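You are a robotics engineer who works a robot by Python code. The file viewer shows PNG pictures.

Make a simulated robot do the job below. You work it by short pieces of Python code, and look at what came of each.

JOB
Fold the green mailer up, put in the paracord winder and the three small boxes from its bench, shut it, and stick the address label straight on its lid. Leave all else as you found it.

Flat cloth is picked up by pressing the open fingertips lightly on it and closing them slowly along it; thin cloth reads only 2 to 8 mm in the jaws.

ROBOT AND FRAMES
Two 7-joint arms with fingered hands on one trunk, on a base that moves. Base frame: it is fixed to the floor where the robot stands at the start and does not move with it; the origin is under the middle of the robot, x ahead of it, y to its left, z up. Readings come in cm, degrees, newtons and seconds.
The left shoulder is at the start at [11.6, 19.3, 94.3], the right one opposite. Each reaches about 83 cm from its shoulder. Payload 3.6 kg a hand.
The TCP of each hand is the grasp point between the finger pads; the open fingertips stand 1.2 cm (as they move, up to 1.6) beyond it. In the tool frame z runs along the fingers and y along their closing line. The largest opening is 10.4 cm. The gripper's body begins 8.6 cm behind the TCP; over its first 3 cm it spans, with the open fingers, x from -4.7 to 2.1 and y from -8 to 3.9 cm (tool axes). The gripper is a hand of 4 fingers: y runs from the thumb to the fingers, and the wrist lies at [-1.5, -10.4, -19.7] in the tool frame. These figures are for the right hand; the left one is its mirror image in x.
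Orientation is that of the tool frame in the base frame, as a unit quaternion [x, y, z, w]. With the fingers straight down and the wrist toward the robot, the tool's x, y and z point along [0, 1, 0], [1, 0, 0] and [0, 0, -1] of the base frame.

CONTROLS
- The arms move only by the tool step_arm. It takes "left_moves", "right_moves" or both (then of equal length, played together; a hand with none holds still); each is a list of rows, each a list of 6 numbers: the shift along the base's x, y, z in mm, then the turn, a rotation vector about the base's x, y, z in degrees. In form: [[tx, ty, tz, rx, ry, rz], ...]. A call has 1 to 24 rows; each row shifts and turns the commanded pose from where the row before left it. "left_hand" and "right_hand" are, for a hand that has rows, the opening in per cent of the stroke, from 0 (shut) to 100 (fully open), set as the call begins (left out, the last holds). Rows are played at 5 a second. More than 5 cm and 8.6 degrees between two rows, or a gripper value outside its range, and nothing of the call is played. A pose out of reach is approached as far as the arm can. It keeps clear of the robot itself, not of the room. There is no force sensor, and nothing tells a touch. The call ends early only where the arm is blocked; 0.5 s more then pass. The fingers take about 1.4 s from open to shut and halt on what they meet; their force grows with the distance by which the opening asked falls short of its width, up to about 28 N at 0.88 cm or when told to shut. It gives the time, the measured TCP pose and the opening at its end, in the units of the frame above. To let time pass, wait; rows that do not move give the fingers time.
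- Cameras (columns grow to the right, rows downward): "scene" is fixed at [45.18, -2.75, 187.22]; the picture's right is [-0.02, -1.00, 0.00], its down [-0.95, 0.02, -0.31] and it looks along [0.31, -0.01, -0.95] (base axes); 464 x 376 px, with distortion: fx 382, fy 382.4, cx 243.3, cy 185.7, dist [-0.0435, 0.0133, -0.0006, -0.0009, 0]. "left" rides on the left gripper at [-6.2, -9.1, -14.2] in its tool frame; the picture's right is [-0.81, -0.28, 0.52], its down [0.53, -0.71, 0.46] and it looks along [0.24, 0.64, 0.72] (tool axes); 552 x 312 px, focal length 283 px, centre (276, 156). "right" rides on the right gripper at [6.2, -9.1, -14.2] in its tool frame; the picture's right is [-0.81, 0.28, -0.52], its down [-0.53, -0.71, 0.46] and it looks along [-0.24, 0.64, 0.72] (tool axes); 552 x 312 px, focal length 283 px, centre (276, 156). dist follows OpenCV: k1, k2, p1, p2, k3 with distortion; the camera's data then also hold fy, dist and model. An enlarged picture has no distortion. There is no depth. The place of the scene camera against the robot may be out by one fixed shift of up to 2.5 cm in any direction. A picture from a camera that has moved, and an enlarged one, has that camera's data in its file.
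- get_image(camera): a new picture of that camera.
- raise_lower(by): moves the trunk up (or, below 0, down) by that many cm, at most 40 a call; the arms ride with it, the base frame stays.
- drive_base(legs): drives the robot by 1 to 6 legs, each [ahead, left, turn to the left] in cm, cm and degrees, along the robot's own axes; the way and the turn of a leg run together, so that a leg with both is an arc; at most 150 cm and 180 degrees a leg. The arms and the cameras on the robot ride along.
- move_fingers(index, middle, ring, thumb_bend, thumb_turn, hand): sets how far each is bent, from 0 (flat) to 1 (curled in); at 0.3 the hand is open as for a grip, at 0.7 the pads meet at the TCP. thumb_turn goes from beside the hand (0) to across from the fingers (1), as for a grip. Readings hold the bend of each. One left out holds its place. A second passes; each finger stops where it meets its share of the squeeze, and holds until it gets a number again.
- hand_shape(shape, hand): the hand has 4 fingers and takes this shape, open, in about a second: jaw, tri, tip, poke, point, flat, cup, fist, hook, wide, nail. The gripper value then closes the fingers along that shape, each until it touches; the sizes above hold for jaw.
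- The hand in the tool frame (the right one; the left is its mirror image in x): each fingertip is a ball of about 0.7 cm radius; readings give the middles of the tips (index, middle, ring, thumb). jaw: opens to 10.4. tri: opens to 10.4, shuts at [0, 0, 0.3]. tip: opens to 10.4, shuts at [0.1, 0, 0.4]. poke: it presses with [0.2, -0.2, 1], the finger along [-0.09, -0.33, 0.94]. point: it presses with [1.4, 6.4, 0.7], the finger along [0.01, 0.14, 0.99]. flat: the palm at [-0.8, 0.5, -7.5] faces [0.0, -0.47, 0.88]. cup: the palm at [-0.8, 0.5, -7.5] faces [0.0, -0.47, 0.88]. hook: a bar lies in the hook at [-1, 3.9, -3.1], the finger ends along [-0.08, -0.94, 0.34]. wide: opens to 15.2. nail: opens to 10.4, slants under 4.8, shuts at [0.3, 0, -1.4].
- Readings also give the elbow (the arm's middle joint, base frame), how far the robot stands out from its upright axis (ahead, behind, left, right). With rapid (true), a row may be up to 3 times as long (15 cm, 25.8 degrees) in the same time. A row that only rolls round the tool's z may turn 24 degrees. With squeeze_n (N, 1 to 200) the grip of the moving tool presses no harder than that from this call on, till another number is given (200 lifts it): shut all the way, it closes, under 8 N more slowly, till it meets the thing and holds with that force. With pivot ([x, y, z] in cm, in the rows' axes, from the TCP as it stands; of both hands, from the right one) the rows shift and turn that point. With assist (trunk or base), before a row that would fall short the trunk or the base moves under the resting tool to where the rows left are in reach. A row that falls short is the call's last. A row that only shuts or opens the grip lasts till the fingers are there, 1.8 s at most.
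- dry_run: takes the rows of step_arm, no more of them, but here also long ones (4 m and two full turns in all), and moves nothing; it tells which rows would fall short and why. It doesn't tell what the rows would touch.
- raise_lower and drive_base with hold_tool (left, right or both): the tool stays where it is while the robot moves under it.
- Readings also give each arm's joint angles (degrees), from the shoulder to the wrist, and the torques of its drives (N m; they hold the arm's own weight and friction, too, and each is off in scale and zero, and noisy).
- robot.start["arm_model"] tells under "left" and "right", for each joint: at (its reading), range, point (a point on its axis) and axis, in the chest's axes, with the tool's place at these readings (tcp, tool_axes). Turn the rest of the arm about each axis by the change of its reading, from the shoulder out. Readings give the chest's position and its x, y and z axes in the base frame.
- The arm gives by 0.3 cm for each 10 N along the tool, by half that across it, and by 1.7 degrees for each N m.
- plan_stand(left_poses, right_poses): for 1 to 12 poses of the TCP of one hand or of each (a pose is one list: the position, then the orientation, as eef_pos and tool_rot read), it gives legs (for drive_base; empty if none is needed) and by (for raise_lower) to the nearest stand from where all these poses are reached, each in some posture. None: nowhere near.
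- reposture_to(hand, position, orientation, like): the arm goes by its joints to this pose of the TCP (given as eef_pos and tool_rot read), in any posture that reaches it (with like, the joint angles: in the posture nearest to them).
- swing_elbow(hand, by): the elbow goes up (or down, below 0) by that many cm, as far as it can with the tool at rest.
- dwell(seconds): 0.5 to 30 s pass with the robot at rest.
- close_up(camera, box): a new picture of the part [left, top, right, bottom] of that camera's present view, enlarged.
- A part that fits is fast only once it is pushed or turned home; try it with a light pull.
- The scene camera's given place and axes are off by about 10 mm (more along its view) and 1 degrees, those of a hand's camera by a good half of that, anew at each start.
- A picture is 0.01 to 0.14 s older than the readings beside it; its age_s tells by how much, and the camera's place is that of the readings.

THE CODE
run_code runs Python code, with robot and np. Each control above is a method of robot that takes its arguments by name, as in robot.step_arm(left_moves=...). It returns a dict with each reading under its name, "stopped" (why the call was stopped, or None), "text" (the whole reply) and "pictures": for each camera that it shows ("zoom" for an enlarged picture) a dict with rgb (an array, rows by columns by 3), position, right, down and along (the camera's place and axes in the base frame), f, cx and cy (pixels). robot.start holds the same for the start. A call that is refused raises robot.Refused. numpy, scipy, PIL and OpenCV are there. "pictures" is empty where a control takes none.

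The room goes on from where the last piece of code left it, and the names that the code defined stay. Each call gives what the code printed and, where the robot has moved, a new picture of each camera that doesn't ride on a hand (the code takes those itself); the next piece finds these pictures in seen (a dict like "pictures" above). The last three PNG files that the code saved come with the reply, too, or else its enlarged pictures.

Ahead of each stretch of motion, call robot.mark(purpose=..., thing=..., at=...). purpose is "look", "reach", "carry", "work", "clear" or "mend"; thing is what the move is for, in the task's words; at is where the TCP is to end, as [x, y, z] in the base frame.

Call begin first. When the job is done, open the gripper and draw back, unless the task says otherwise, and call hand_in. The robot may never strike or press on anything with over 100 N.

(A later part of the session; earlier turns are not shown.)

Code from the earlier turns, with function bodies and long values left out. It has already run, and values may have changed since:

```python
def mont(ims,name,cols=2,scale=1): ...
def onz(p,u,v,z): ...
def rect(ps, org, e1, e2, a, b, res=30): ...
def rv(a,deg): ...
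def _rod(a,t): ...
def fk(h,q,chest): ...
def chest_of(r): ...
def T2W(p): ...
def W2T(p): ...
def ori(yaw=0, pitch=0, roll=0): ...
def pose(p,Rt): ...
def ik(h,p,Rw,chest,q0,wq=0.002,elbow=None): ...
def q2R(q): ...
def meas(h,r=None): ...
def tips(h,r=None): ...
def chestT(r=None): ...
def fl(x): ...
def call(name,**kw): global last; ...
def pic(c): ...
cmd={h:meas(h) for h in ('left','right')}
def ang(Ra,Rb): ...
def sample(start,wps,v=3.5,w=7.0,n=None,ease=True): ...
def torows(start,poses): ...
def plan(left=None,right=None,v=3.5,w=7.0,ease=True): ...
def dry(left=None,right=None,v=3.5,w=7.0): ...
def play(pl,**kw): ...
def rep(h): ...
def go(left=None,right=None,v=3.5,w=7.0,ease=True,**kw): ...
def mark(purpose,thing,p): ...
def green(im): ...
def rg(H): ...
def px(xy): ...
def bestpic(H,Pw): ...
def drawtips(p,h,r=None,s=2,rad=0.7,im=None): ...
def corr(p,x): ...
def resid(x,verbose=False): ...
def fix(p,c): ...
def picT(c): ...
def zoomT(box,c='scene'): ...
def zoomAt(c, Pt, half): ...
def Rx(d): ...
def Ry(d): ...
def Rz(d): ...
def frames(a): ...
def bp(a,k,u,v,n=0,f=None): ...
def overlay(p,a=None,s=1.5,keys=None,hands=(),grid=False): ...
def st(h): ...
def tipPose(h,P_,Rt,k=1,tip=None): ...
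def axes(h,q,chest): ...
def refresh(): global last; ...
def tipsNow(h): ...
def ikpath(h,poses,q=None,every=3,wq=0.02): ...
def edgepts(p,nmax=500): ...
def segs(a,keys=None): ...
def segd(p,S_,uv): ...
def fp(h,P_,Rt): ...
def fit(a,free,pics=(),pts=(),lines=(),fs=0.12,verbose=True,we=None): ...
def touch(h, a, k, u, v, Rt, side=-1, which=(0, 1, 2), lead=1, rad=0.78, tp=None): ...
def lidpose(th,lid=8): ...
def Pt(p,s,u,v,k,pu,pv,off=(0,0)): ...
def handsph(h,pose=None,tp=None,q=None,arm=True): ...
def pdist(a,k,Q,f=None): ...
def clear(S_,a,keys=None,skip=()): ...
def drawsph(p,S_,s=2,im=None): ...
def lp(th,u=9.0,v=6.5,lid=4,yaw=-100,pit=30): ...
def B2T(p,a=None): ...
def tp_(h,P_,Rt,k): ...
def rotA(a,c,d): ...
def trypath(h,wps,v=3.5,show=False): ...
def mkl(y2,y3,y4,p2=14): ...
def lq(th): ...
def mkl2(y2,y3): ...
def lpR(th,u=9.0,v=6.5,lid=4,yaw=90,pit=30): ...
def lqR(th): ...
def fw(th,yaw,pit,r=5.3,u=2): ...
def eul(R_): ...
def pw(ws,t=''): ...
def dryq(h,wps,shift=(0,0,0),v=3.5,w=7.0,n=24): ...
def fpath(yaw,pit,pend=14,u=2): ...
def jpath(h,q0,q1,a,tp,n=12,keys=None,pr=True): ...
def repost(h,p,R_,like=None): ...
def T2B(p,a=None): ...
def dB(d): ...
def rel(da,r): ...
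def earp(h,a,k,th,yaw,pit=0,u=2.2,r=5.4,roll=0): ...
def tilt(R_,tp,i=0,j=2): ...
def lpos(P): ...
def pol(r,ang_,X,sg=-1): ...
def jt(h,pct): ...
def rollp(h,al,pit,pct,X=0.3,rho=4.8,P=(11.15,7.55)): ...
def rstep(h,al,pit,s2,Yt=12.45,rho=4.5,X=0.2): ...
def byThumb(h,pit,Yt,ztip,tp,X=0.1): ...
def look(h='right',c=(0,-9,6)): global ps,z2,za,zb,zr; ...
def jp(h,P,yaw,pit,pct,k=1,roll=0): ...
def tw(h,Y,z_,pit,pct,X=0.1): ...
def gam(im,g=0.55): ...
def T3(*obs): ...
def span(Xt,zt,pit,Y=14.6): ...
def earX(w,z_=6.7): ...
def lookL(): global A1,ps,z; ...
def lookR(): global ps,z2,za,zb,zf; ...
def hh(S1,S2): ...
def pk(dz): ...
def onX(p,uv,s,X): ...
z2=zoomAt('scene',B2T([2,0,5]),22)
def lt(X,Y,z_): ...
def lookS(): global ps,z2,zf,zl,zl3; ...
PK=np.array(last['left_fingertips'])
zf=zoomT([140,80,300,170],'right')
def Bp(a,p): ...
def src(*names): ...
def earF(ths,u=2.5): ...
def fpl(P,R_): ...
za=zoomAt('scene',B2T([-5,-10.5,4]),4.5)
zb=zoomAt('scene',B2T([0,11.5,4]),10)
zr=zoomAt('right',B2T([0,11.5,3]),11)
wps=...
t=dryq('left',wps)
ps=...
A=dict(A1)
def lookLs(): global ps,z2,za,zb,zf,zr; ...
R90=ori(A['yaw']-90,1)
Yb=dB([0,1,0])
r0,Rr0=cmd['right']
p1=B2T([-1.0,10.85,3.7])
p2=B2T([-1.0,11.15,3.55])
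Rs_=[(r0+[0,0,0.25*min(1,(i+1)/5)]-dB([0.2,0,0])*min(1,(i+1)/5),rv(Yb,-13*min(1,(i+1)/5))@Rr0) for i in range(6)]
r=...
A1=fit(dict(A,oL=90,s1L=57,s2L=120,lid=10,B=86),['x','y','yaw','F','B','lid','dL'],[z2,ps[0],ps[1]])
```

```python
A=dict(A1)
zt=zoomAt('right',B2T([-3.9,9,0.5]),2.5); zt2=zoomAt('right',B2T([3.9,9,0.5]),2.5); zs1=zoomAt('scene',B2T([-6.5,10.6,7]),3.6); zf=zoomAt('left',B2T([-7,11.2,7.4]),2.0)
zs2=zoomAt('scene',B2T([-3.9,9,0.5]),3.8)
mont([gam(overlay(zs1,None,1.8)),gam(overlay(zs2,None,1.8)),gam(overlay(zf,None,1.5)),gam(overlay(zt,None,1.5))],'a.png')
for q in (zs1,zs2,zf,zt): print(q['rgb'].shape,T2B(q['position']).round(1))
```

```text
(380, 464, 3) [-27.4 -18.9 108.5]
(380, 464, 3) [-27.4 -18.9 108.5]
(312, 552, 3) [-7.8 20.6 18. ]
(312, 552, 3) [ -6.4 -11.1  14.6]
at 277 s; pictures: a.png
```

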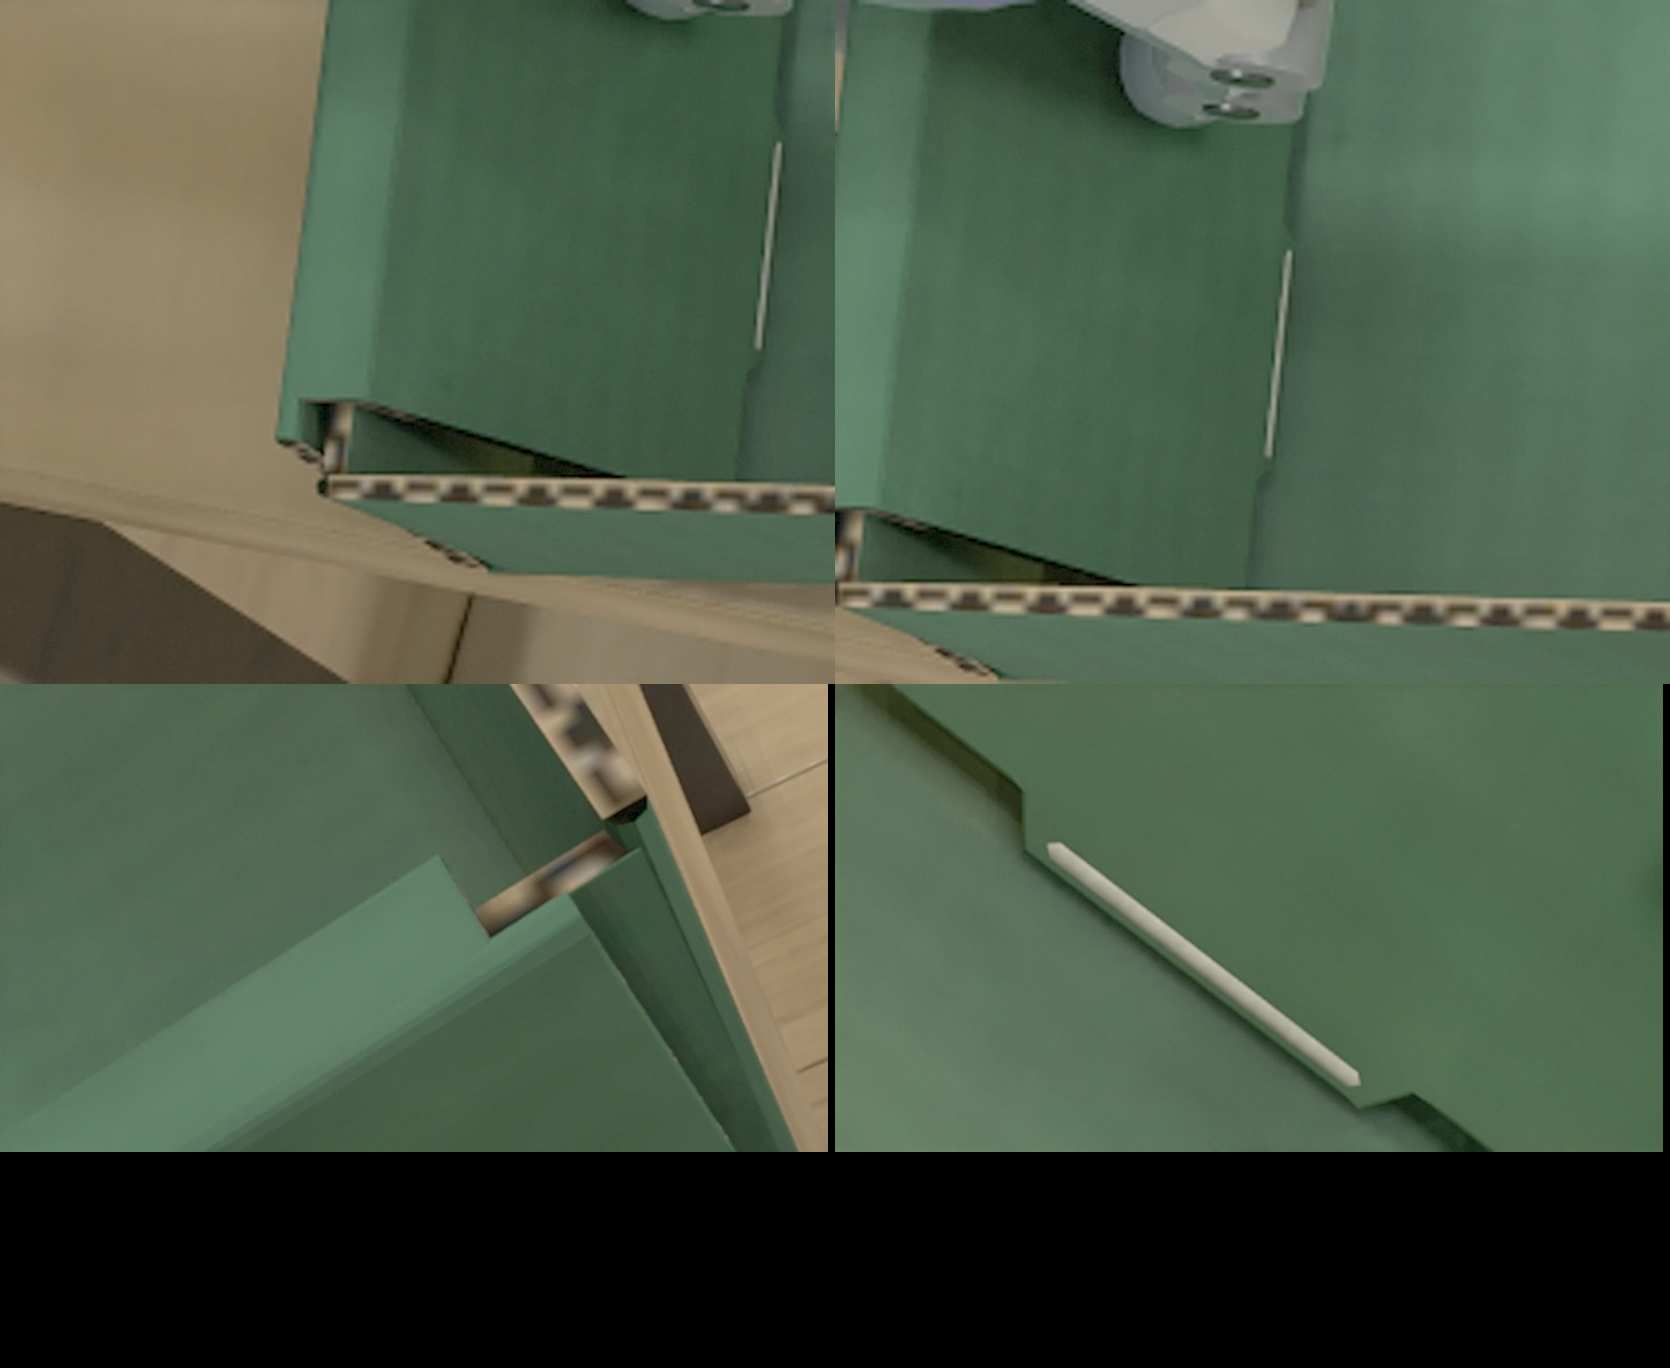

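```python
for nm,o in (('s2',[(zs1,(352,402),1.8),(zf,(440,172),1.5)]),('s1',[(zs1,(301,400),1.8),(zf,(490,253),1.5)]),('outer top',[(zs1,(297,441),1.8),(zf,(570,210),1.5)]),('ear hinge inner',[(zs1,(346,474),1.8),(zf,(603,146),1.5)]),('tab front',[(zs1,(758,349),1.8),(zt,(217,164),1.5)]),('tab back',[(zs1,(779,143),1.8),(zt,(521,396),1.5)])):
    P,e=T3(*o); print(nm,T2B(P).round(2),e)
for uv in ((190,165),(527,423)): print('tab edge on base', T2B(onz(zt,uv[0]/1.5,uv[1]/1.5,0.15)).round(2))
```

```text
s2 [-7.27 10.98  7.44] [0.01, 0.01]
s1 [-7.26 11.52  7.36] [0.0, 0.0]
outer top [-7.68 11.52  7.32] [0.01, 0.01]
ear hinge inner [-7.96 11.07  7.07] [0.02, 0.02]
tab front [-5.11  8.83  0.14] [0.0, 0.0]
tab back [-2.84  8.84  0.15] [0.0, 0.0]
tab edge on base [-5.24  8.65  0.15]
tab edge on base [-2.74  8.66  0.15]
at 277 s; pictures: none, as the robot has not moved
```

```python
l0,Rl0=cmd['left']
r=play({'left':[(l0+[0,0,dz],Rl0) for dz in (0.25,0.42,0.52,0.55,0.55)]},left_hand=0,squeeze_n=12); st('left'); print(T2B(tips('left')).round(2).tolist()); rep('right')
print([l for l in r['text'].split('\n') if not l.startswith(('left','right','chest','t:','trunk','robot x','stands'))])
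def lookT():
    global ps,zt,zs1,zf,zs2,zt2
    ps=[picT(c) for c in ('left','right')]
    zt=zoomAt('right',B2T([-3.9,10.3,0.5]),3); zs1=zoomAt('scene',B2T([-5.5,10.6,5]),3.6); zf=zoomAt('left',B2T([-7,11.2,7.4]),2.0); zs2=zoomAt('scene',B2T([0,3,5]),18)
    mont([gam(overlay(zs1,None,1.5)),gam(overlay(zs2,None,1.5),.7),gam(overlay(zf,None,1.5)),gam(overlay(zt,None,1.5))],'a.png')
lookT()
```

```text
left t 278.4 at [-11.91  11.08   3.89] err [ 0.08 -0.18 -0.21] rot err [-0. -0.  0.] w 2.12 q [131.2, 41.5, -131.3, 95.4, -40.8, 29.5, 116.0]
left bend [0.63, 0.63, 0.62, 0.63, 1.0] tips [[-0.64, 1.7, 0.39], [0.98, 1.76, 0.27], [2.71, 1.91, -0.07], [0.05, -1.27, 0.29]] tq [11.14, -0.28, 8.88, -2.12, 0.11, 0.1, -0.09] 
 tipsT [[-12.26, 9.29, 3.53], [-10.65, 9.51, 3.65], [-8.92, 9.66, 4.0], [-12.07, 12.34, 3.58]]
[[-1.61, 9.25, 3.53], [0.01, 9.2, 3.65], [1.74, 9.06, 4.0], [-0.92, 12.22, 3.58]]
right t 278.4 at [-6.87 -2.06  1.27] err [0.03 0.17 0.4 ] rot err [0.1 0.1 0. ] w 0.0 q [115.4, 25.3, -113.0, 74.0, -50.5, 40.7, 110.7]
[]
at 278 s; pictures: scene, a.png
```

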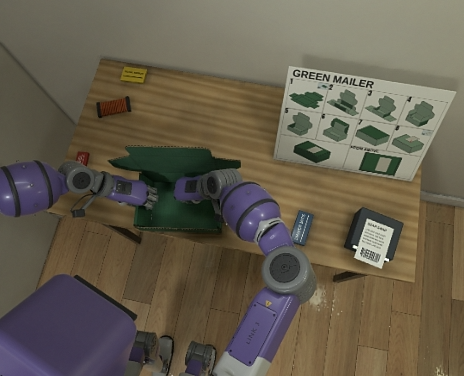

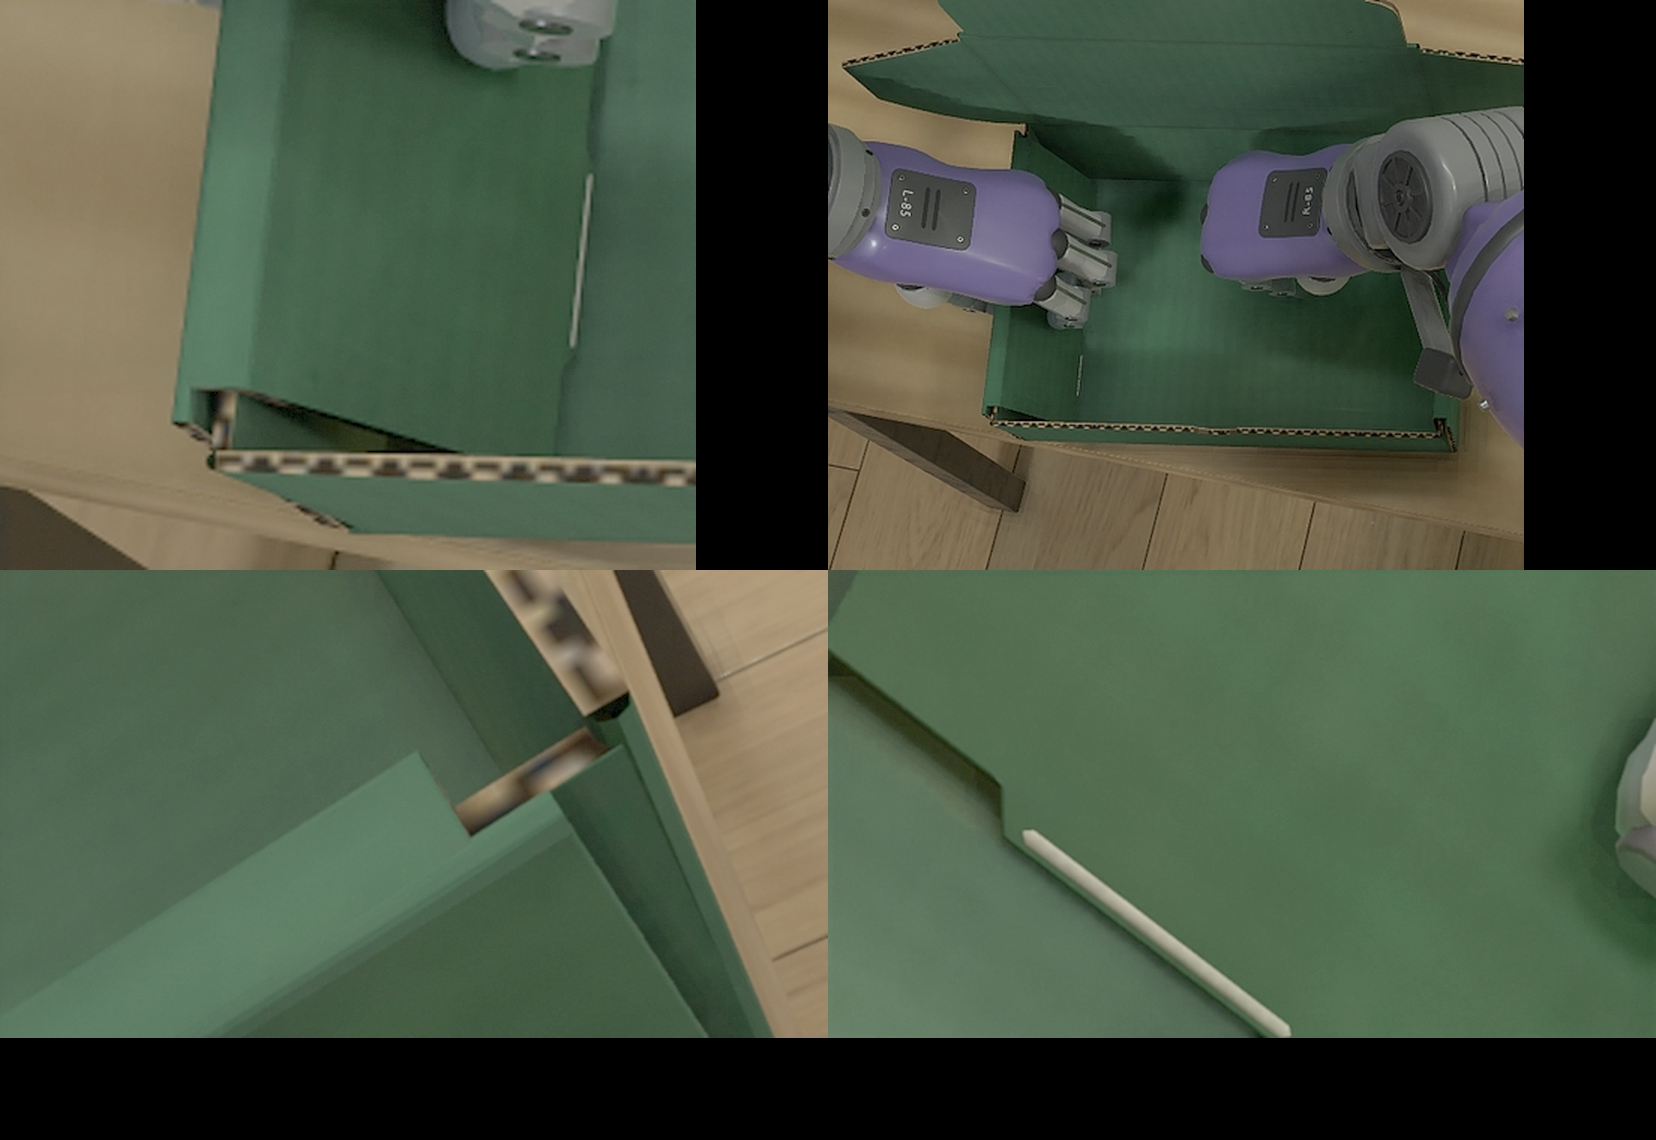

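```python
l0,Rl0=cmd['left']; th=tips('left')[3]
base=l0+[0,0,-0.12]
rows=[(base+[0,0,0.017*d],ori(A['yaw']-90,1+d)) for d in (1.0,2.0,3.0,3.5,3.5,3.5)]
r=play({'left':rows},left_hand=0,squeeze_n=200); st('left'); print(T2B(tips('left')).round(2).tolist()); rep('right')
print([l for l in r['text'].split('\n') if not l.startswith(('left','right','chest','t:','trunk','robot x','stands'))])
lookT()
```

```text
left t 280.6 at [-11.98  11.17   4.04] err [ 0.01 -0.1   0.  ] rot err [ 0.1 -0.2  0. ] w 1.17 q [128.4, 44.5, -128.1, 95.4, -39.2, 30.0, 111.8]
left bend [0.7, 0.69, 0.68, 0.66, 1.0] tips [[-0.72, 0.99, 0.34], [0.96, 1.11, 0.23], [2.7, 1.17, -0.13], [-0.11, -0.83, 0.1]] tq [12.17, -0.8, 11.22, -0.72, 0.6, -0.56, 0.05] 
 tipsT [[-12.52, 10.05, 3.78], [-10.85, 10.22, 3.9], [-9.13, 10.48, 4.27], [-12.23, 11.96, 3.88]]
[[-1.74, 10.04, 3.78], [-0.06, 9.93, 3.9], [1.67, 9.9, 4.27], [-1.14, 11.88, 3.88]]
right t 280.6 at [-6.82 -1.97  1.16] err [0.07 0.25 0.29] rot err [ 0.1  0.1 -0.1] w 0.0 q [115.3, 25.4, -113.0, 74.0, -50.5, 40.6, 110.6]
[]
at 281 s; pictures: scene, a.png
```

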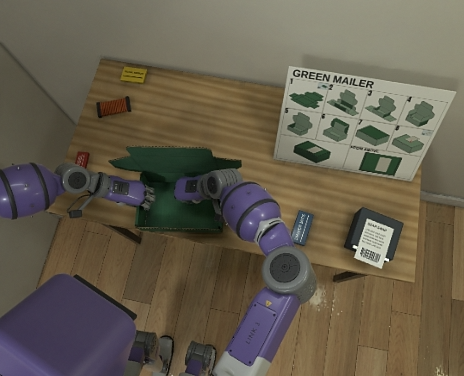

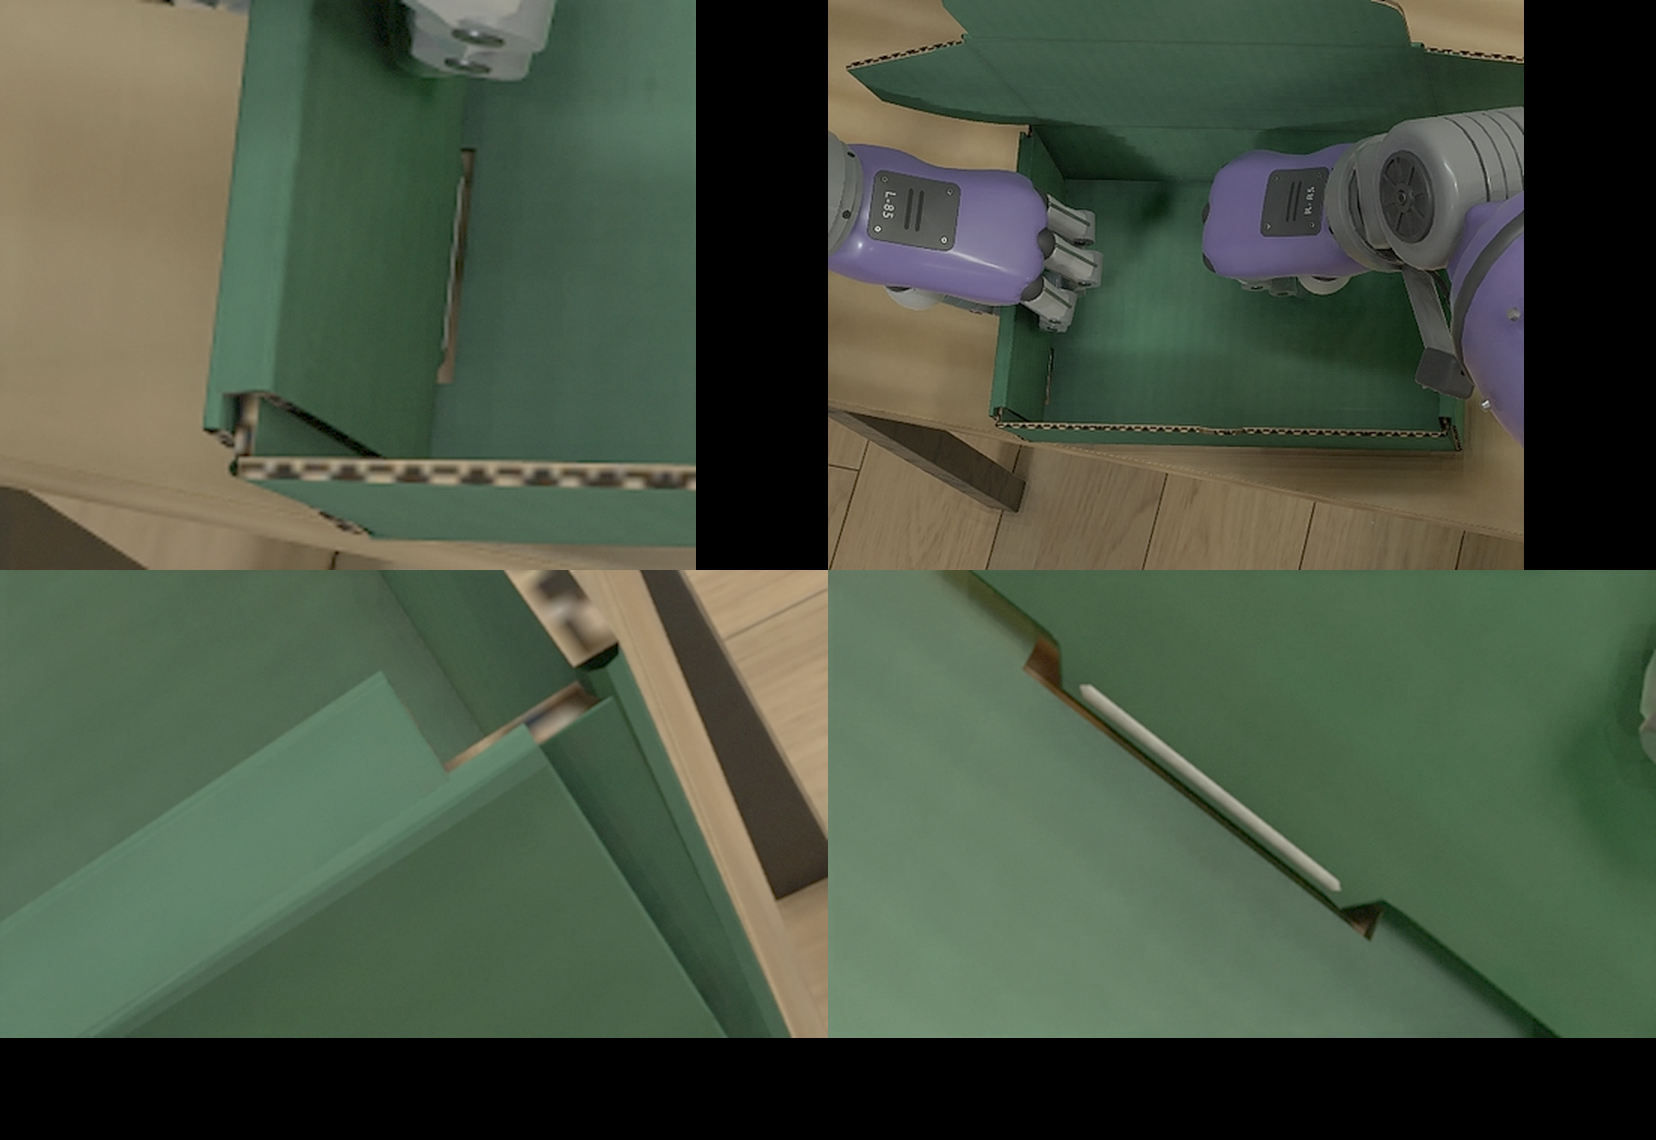

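```python
l0,Rl0=cmd['left']; base=np.array([l0[0],l0[1]-0.08,l0[2]])
mark('work','green mailer: press left inner wall down into its slots',base+[0,0,-0.5])
rows=[(base+[0,0,dz],ori(A['yaw']-90,pt)) for dz,pt in ((-0.12,2.5),(-0.25,0),(-0.38,-2.5),(-0.5,-5),(-0.55,-6),(-0.55,-6))]
t=robot.dry_run(left_moves=torows(cmd['left'],rows))['text'].split('\n')[0]; print(t)
if t.startswith('every'):
    r=play({'left':rows}); st('left'); print(T2B(tips('left')).round(2).tolist()); rep('right')
    print([l for l in r['text'].split('\n') if not l.startswith(('left','right','chest','t:','trunk','robot x','stands'))])
    lookT()
```

```text
every row is in reach
left t 282.0 at [-11.91  11.04   3.85] err [ 0.08 -0.15  0.36] rot err [-0.4 -0.  -0.1] w 1.14 q [131.4, 38.3, -130.1, 95.0, -52.8, 33.0, 129.1]
left bend [0.7, 0.7, 0.7, 0.66, 1.0] tips [[-0.62, 0.9, 0.16], [0.96, 0.9, 0.08], [2.67, 0.95, -0.3], [-0.1, -0.9, 0.06]] tq [10.39, -1.36, 7.76, -1.82, -0.1, -0.31, -0.03] 
 tipsT [[-12.38, 10.07, 3.6], [-10.82, 10.32, 3.68], [-9.12, 10.52, 4.05], [-12.16, 11.92, 3.88]]
[[-1.6, 10.04, 3.6], [-0.02, 10.03, 3.68], [1.69, 9.94, 4.05], [-1.08, 11.82, 3.88]]
right t 282.0 at [-6.83 -2.03  1.11] err [0.06 0.2  0.24] rot err [ 0.1  0.1 -0.1] w 0.0 q [114.9, 25.2, -112.9, 73.5, -50.4, 40.7, 110.3]
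[]
at 282 s; pictures: scene, a.png
```

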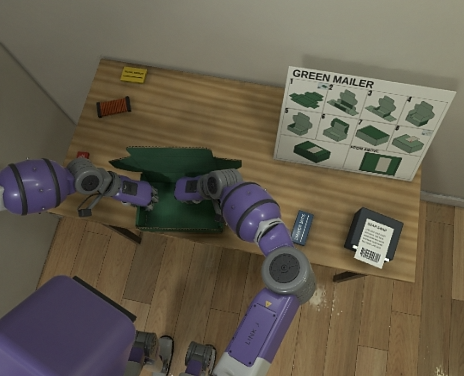

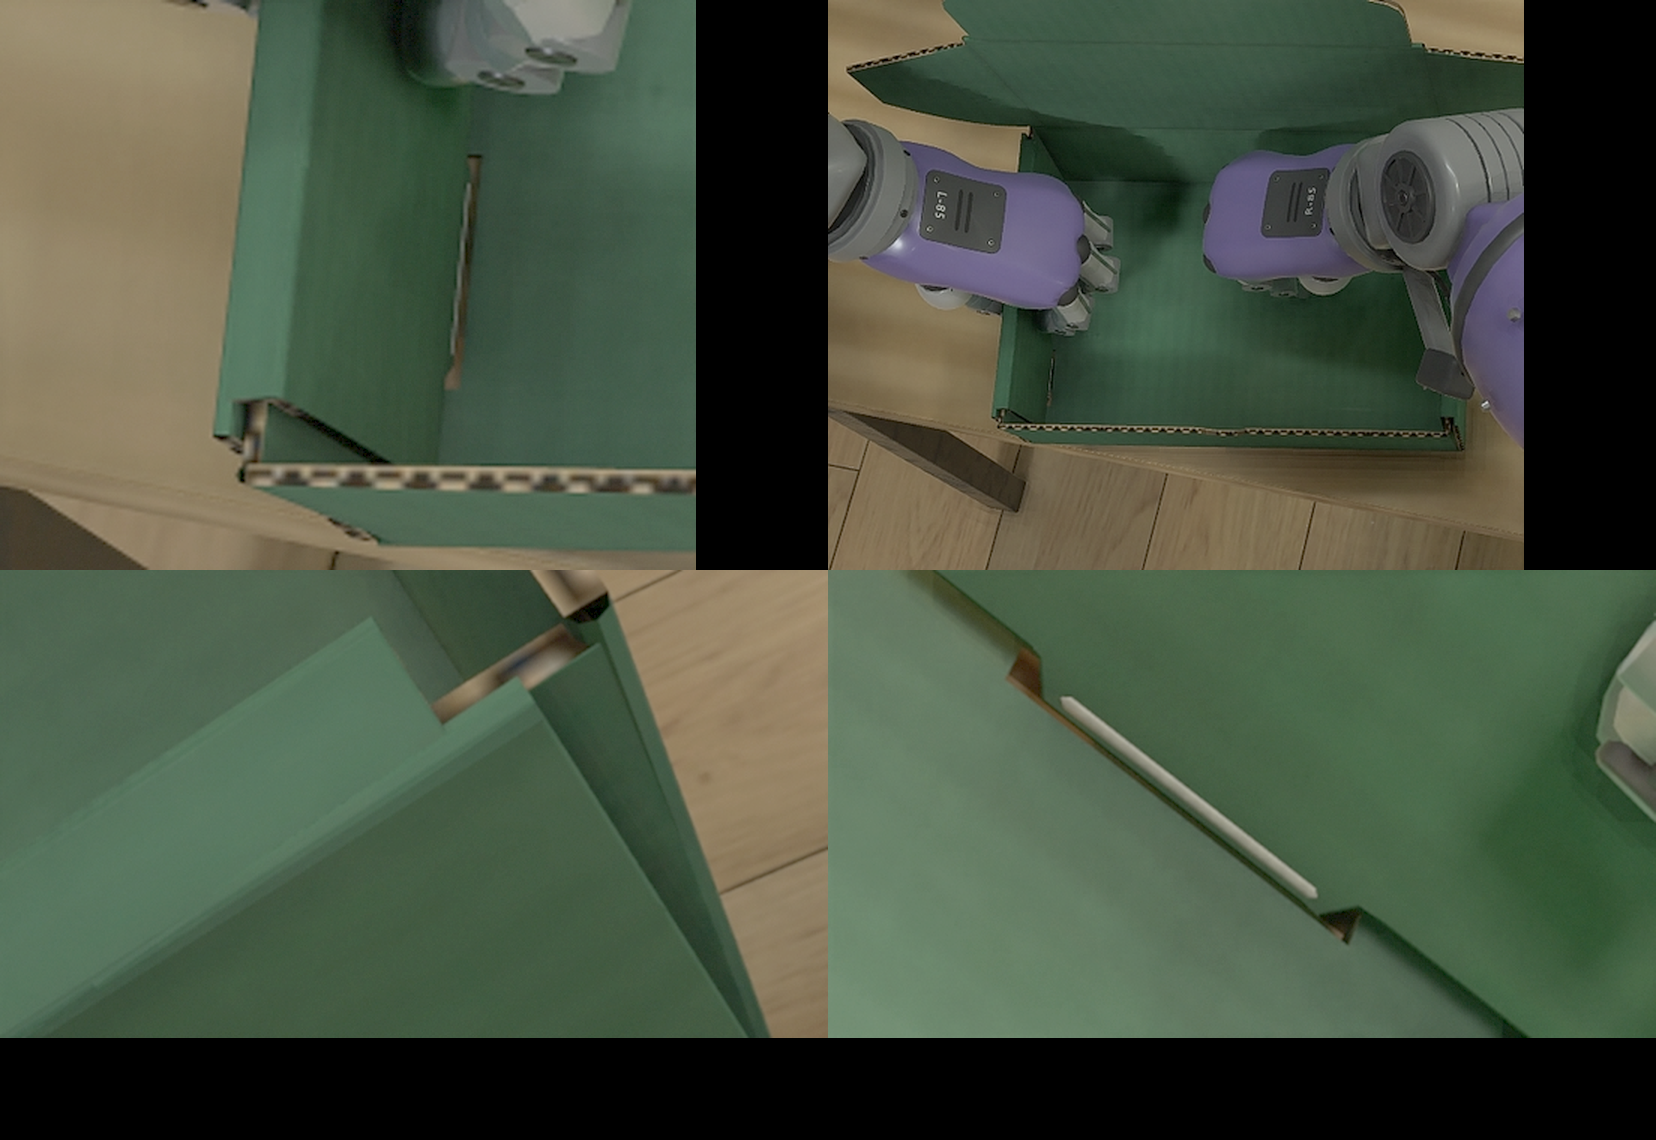

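```python
l0,Rl0=cmd['left']; base=l0+[0,-0.1,0]
rows=[(base+[0,0,dz],Rl0) for dz in (-0.2,-0.4,-0.55,-0.7,-0.7)]
r=play({'left':rows}); st('left'); print(T2B(tips('left')).round(2).tolist()); rep('right')
print([l for l in r['text'].split('\n') if not l.startswith(('left','right','chest','t:','trunk','robot x','stands'))])
lookT()
```

```text
left t 283.1 at [-11.93  10.93   3.83] err [ 0.06 -0.16  1.04] rot err [-0.4 -0.4 -0.1] w 1.06 q [129.4, 39.2, -127.3, 94.9, -56.1, 34.0, 131.1]
left bend [0.7, 0.7, 0.7, 0.66, 1.0] tips [[-0.68, 0.8, 0.23], [1.11, 0.85, 0.13], [2.69, 0.91, -0.19], [-0.11, -1.0, 0.24]] tq [6.54, -3.26, 2.91, -0.88, -0.43, -0.58, -0.16] 
 tipsT [[-12.47, 10.05, 3.52], [-10.7, 10.29, 3.62], [-9.12, 10.45, 3.95], [-12.2, 11.91, 3.69]]
[[-1.69, 10.03, 3.52], [0.1, 9.97, 3.62], [1.68, 9.88, 3.95], [-1.12, 11.83, 3.69]]
right t 283.1 at [-6.83 -2.03  1.11] err [0.06 0.2  0.24] rot err [ 0.2  0.  -0.2] w 0.0 q [114.8, 25.2, -112.9, 73.3, -50.4, 40.7, 110.1]
[]
at 283 s; pictures: scene, a.png
```

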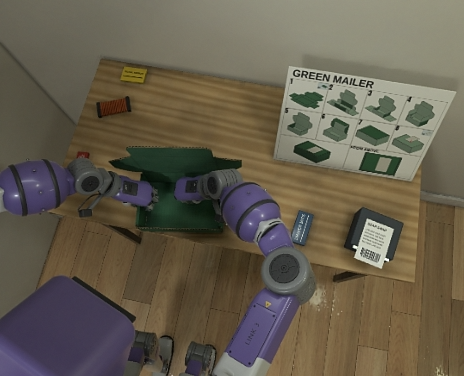

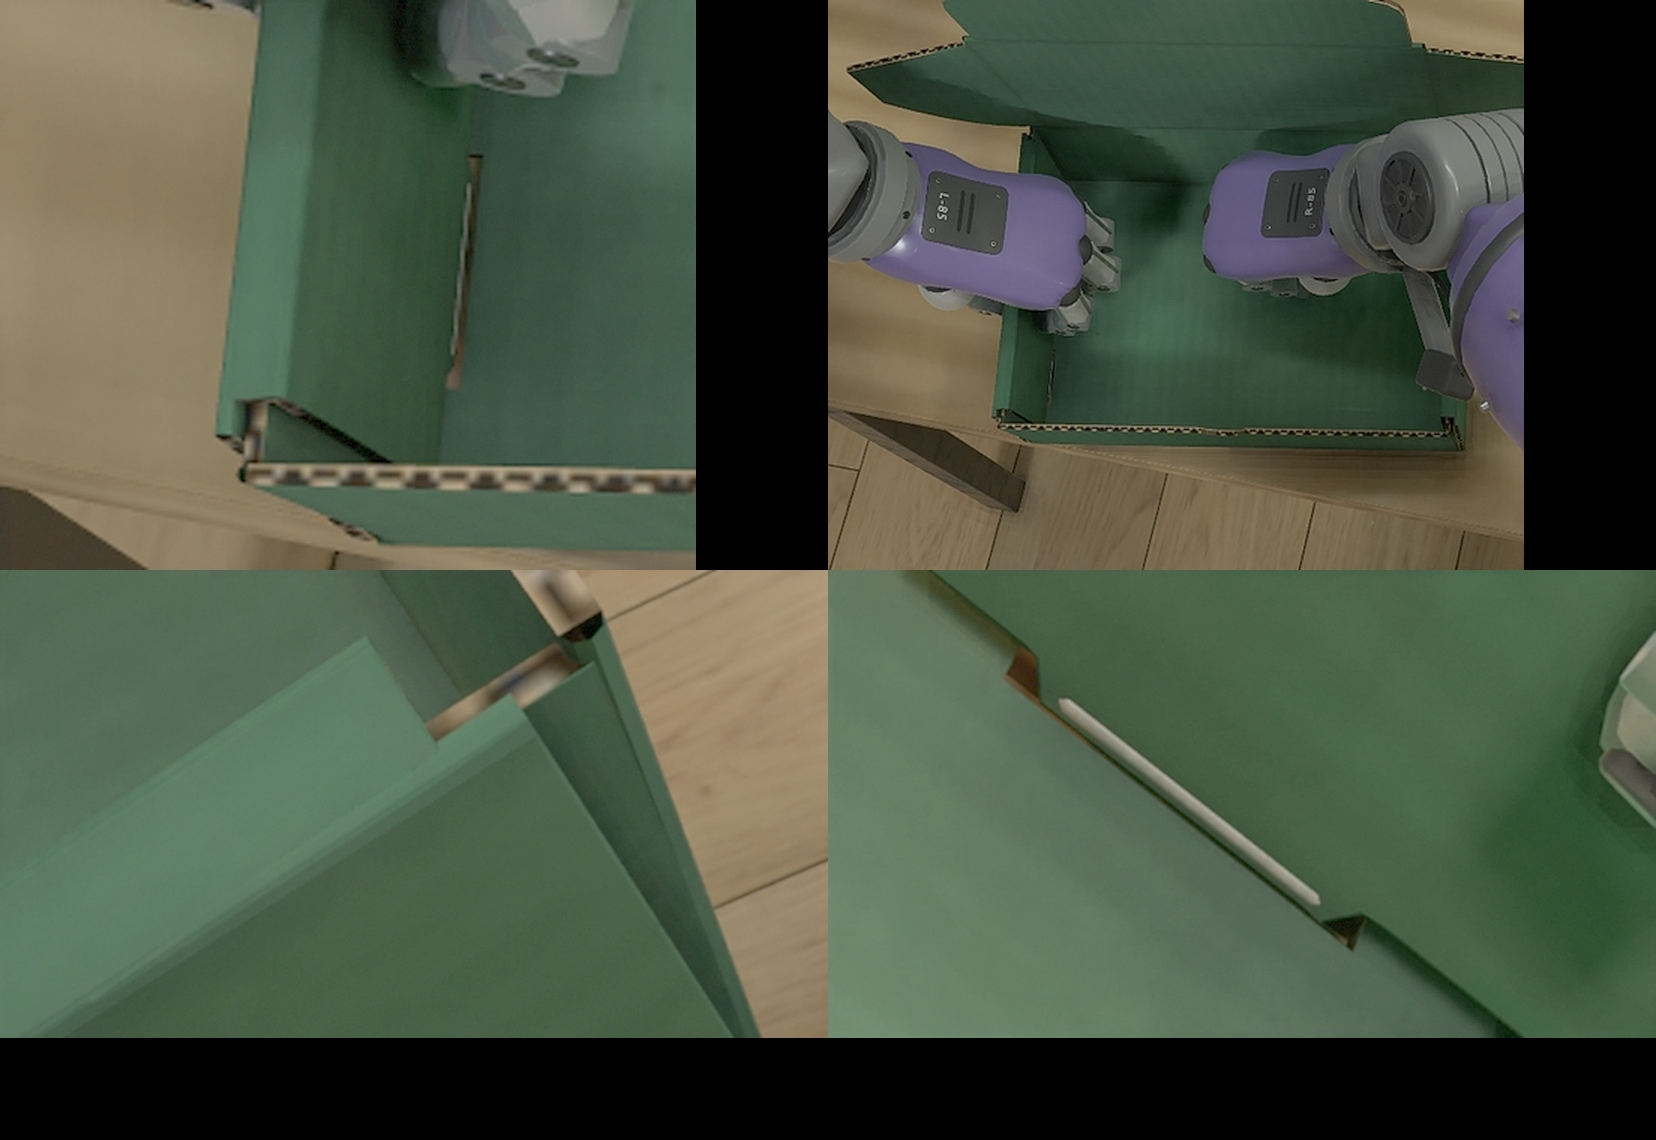

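```python
A=fit(dict(A,s1L=70,s2L=110,y=A['y']-0.35),['x','y','yaw','F','B','lid','dL'],[zs2,ps[0],ps[1]])
for nm,o in (('s2',[(zs1,(272,398),1.5),(zf,(365,68),1.5)]),('s1',[(zs1,(236,402),1.5),(zf,(437,172),1.5)]),('outer top',[(zs1,(232,436),1.5),(zf,(512,124),1.5)]),('ear hinge inner',[(zs1,(263,462),1.5),(zf,(556,72),1.5)]),('tab front',[(zs1,(453,355),1.5),(zt,(234,132),1.5)]),('tab back',[(zs1,(469,185),1.5),(zt,(491,332),1.5)]),('slot front inner',[(zs1,(459,388),1.5),(zt,(177,108),1.5)]),('slot back inner',[(zs1,(483,156),1.5),(zt,(524,380),1.5)])):
    P,e=T3(*o); print(nm,T2B(P).round(2),e)
zR=zoomAt('left',B2T([-3.9,-10.8,0.5]),4); zR2=zoomAt('scene',B2T([-5.5,-11,5]),3.6); zt2=zoomAt('right',B2T([3.9,10.6,0.5]),3.5)
mont([gam(overlay(zR,None,1.5)),gam(overlay(zR2,None,1.5)),gam(overlay(zt2,None,1.5)),gam(overlay(ps[0],None,1.5))],'a.png')
```

```text
{'x': -9.12, 'y': 0.07, 'yaw': 9.62, 'F': 86.67, 'B': 86.54, 'lid': 7.88, 'dL': 7.0} median res 0.047 n 846
s2 [-7.24 10.84  7.69] [0.1, 0.1]
s1 [-7.25 11.36  7.36] [0.09, 0.09]
outer top [-7.67 11.36  7.36] [0.08, 0.08]
ear hinge inner [-7.95 11.04  7.07] [0.05, 0.05]
tab front [-5.23 10.76  0.16] [0.02, 0.02]
tab back [-2.96 10.8   0.15] [0.0, 0.0]
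slot front inner [-5.65 10.66  0.09] [0.02, 0.02]
slot back inner [-2.57 10.68  0.09] [0.01, 0.01]
at 283 s; pictures: a.png
```

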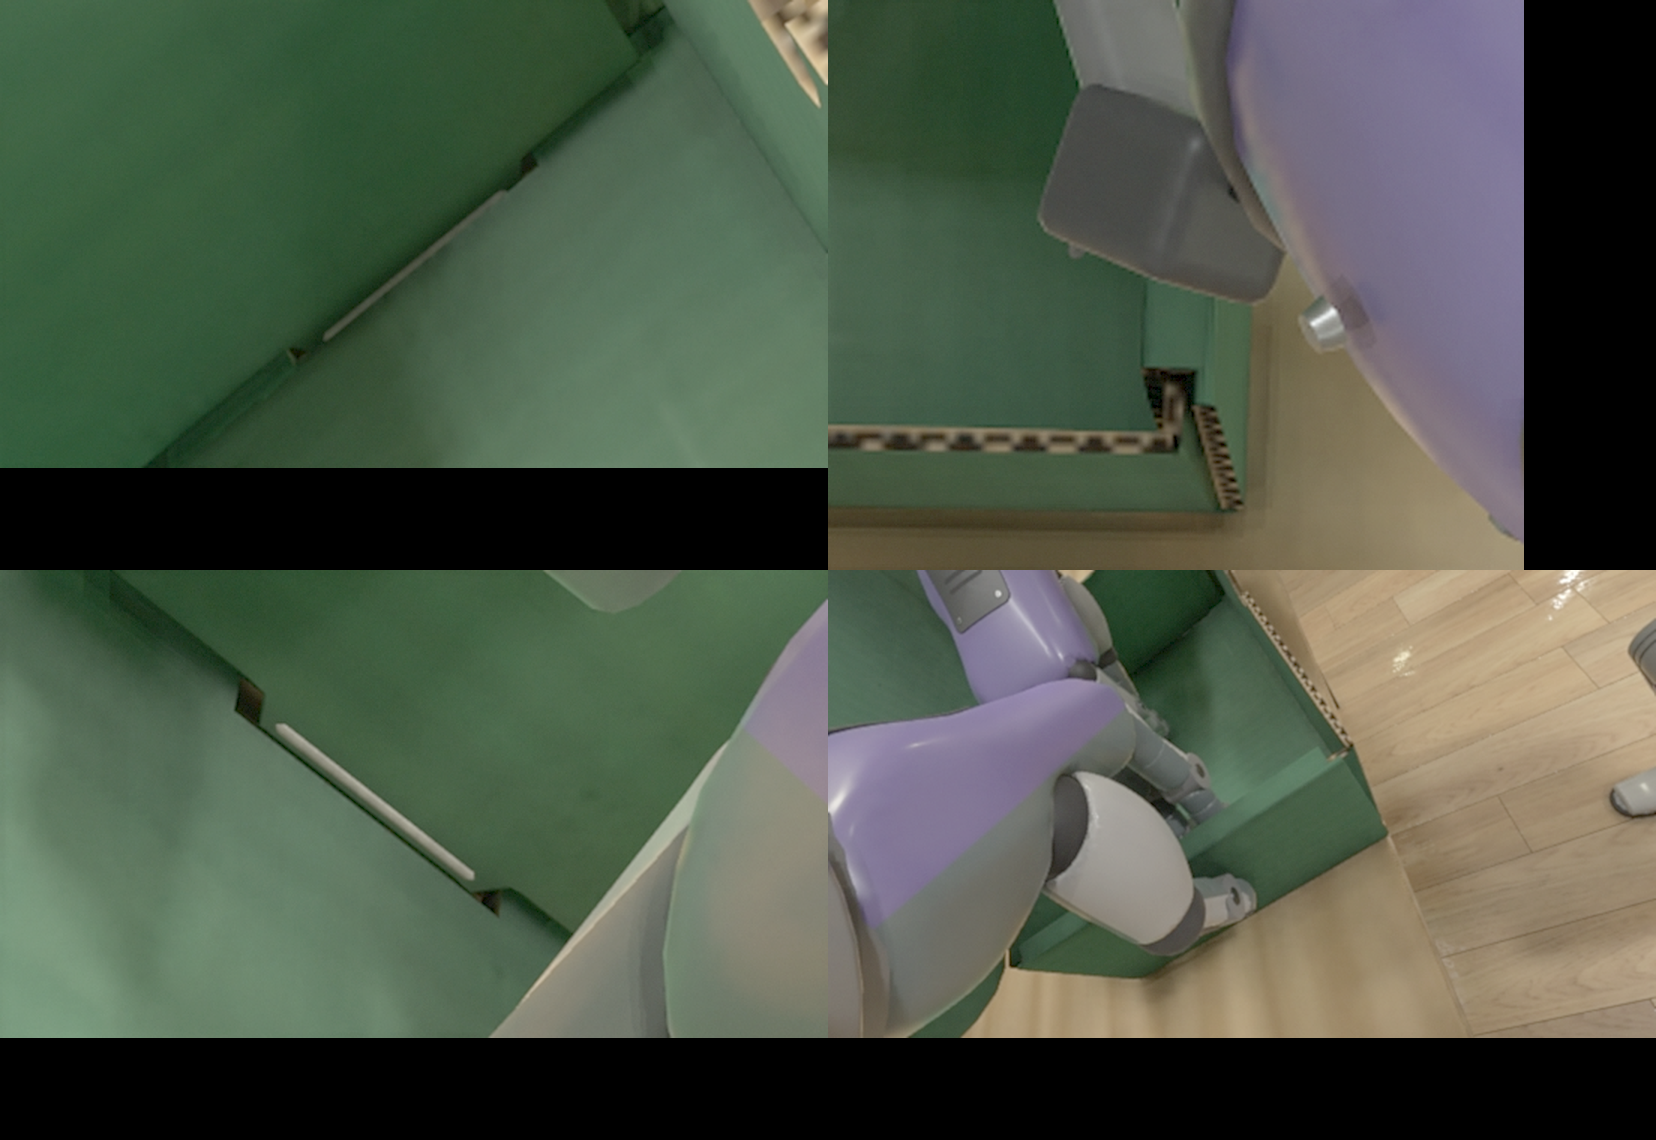

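```python
A.update(s1L=58,s2L=120,oL=90,eFL=90,eBL=90); yb=A['yaw']
PKR=np.array(PK)*[-1,1,1]; print(PKR)
SL=handsph('left')
tgt=B2T([-5.2,10.92,7.72])
r0,Rr0=cmd['right']
for yw,pt in ((10,38),(25,36),(35,32),(45,30),(20,25),(35,20)):
    RP=ori(yb+yw,pt); pP=tgt+[0,0,0.68]-RP@PKR[0]
    S_=handsph('right',(pP-[0,0,0.5],RP),PKR,arm=False)
    rw=[(r0+[0,0,2.0],Rr0,1.6),(B2T([-1.0,-2.0,9.5]),ori(yb+65,8)),(B2T([-5.5,2.5,12.5]),ori(yb+(yw+65)/2,(pt+8)/2+4)),(pP+dB([-1.2,-1.0,2.0]),RP),(pP,RP)]
    print(yw,pt,hh(S_,SL),clear(S_,A)[:3],dryq('right',rw)[:150]); Q=trypath('right',rw)
```

```text
[[ 0.27 -0.26  0.14]
 [-0.96 -0.39 -4.66]
 [-2.55 -0.68 -5.52]
 [ 0.58 -0.34 -4.13]]
10 38 (np.float64(0.1), 'f1', 'palm') [(-0.6, 'iL', 'f0'), (-0.6, 'sL', 'f0'), (0.0, 'oL', 'f0')] every row is in reach
right n 15 maxerr 0.1 at 5 maxstep [ 8.  5. 11.  8. 10. 16.  9.] min [ 115.    5. -147.   74.  -53.  -94.  111.] max [ 148.   36. -113.  131.   -1.   41.  147.] end [ 119.    5. -129.  121.   -3.  -92.  125.]
25 36 (np.float64(-0.3), 'f1', 'palm') [(-0.6, 'iL', 'f0'), (-0.6, 'sL', 'f0'), (0.0, 'oL', 'f0')] every row is in reach
right n 14 maxerr 0.1 at 6 maxstep [ 7.  5. 11.  7.  9. 15.  8.] min [ 115.   13. -145.   74.  -54.  -74.  111.] max [ 146.   37. -113.  129.  -12.   41.  147.] end [ 124.   13. -133.  123.  -13.  -73.  125.]
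35 32 (np.float64(-1.0), 'f2', 'palm') [(-0.6, 'iL', 'f0'), (-0.6, 'sL', 'f0'), (0.0, 'oL', 'f0')] every row is in reach
right n 12 maxerr 0.1 at 6 maxstep [ 7.  6. 10.  8. 10. 16.  9.] min [ 115.   15. -144.   74.  -54.  -57.  111.] max [ 145.   37. -113.  126.  -16.   41.  146.] end [ 130.   15. -137.  121.  -16.  -56.  128.]
45 30 (np.float64(-1.6), 'f2', 'palm') [(-0.6, 'iL', 'f0'), (-0.6, 'sL', 'f0'), (0.0, 'oL', 'f0')] every row is in reach
right n 11 maxerr 0.1 at 6 maxstep [ 6.  7.  9.  9.  9. 15.  9.] min [ 115.   18. -141.   74.  -54.  -42.  111.] max [ 142.   37. -113.  122.  -25.   41.  145.] end [ 132.   18. -137.  118.  -25.  -41.  131.]
20 25 (np.float64(-1.0), 'f2', 'palm') [(-0.6, 'iL', 'f0'), (-0.6, 'sL', 'f0'), (0.0, 'oL', 'f0')] every row is in reach
right n 13 maxerr 0.1 at 5 maxstep [ 9.  6. 13.  8. 15. 17. 10.] min [ 115.    4. -147.   74.  -53.  -68.  111.] max [ 150.   36. -113.  128.    9.   41.  149.] end [ 135.    4. -135.  122.    8.  -67.  131.]
35 20 (np.float64(-1.9), 'f2', 'palm') [(-0.6, 'iL', 'f0'), (-0.6, 'sL', 'f0'), (0.0, 'oL', 'f0')] every row is in reach
right n 11 maxerr 0.1 at 5 maxstep [10.  9. 12. 10. 16. 17.  9.] min [ 115.    5. -147.   74.  -53.  -45.  111.] max [ 151.   36. -113.  124.   -2.   41.  148.] end [ 143.    5. -142.  119.   -2.  -45.  135.]
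at 283 s; pictures: scene
```

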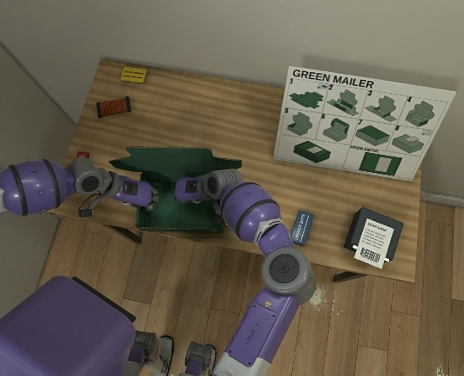

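```python
l0,Rl0=cmd['left']; r0,Rr0=cmd['right']
pL=B2T([-0.95,11.1,2.75]); RL_=ori(yb-90,2)
rw=[(r0+[0,0,2.0],Rr0,1.6),(B2T([-1.2,-2.5,9.8]),ori(yb+65,8)),(B2T([-6.5,0.5,13]),ori(yb+36,28))]
Rs_=[cmd['right']]*3+sample(cmd['right'],rw); n=len(Rs_)
Ls=[(l0,Rl0)]*3+sample((l0,Rl0),[(pL,RL_)],n=4); Ls+= [Ls[-1]]*(n-len(Ls))
SL=handsph('left',(pL,RL_))
print([ (clear(handsph('right',w,jt('right',0),arm=False),A)[0],hh(handsph('right',w,jt('right',0),arm=False),SL)[0]) for w in Rs_[4:]])
RP=ori(yb+10,40); tgt=B2T([-5.5,10.92,7.72]); pP=tgt+[0,0,0.68]-RP@PKR[0]
print(hh(handsph('right',(pP-[0,0,0.5],RP),PKR,arm=False),SL), dryq('right',rw+[(pP+dB([-1.2,-1.0,2.0]),RP),(pP,RP)]))
mark('reach','green mailer: top of left inner wall',pP)
r=play({'left':Ls,'right':Rs_},left_hand=0,squeeze_n=9); st('left'); print(T2B(tips('left')).round(2).tolist())
print([l for l in r['text'].split('\n') if not l.startswith(('left','right','chest','t:','trunk','robot x','stands'))])
lookT()
```

```text
[((1.7, 'lid', 'palm'), np.float64(4.7)), ((2.2, 'lid', 'palm'), np.float64(5.2)), ((2.8, 'lid', 'palm'), np.float64(6.0)), ((3.5, 'lid', 'palm'), np.float64(6.8)), ((4.6, 'lid', 'f2'), np.float64(7.0)), ((4.8, 'F', 'thumb'), np.float64(7.0)), ((4.4, 'F', 'thumb'), np.float64(7.0)), ((4.2, 'F', 'thumb'), np.float64(7.0)), ((4.5, 'F', 'thumb'), np.float64(7.0)), ((4.6, 'F', 'thumb'), np.float64(7.0))]
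(np.float64(0.8), 'f1', 'palm') every row is in reach
left t 286.4 at [-11.66  10.76   3.07] err [ 0.25 -0.09  0.32] rot err [ 0.3 -0.1 -0.3] w 1.12 q [123.3, 44.3, -121.2, 94.4, -51.8, 33.0, 121.8]
right t 286.4 at [-15.55  -0.57  13.09] err [ 0.07 -0.04  0.09] rot err [ 0.2  0.3 -0.3] w 0.0 q [145.5, 34.3, -144.9, 131.9, -20.6, -40.6, 128.1]
left bend [0.69, 0.68, 0.68, 0.66, 1.0] tips [[-0.58, 0.93, 0.35], [1.13, 0.99, 0.26], [2.71, 1.11, -0.07], [-0.11, -1.0, 0.24]] tq [9.18, -1.43, 8.0, -0.45, 0.24, -0.5, -0.06] 
 tipsT [[-12.08, 9.74, 2.75], [-10.38, 9.96, 2.84], [-8.8, 10.11, 3.18], [-11.92, 11.72, 2.8]]
[[-1.3, 10.03, 2.75], [0.41, 9.96, 2.84], [1.99, 9.84, 3.18], [-0.82, 11.96, 2.8]]
[]
at 286 s; pictures: scene, a.png
```

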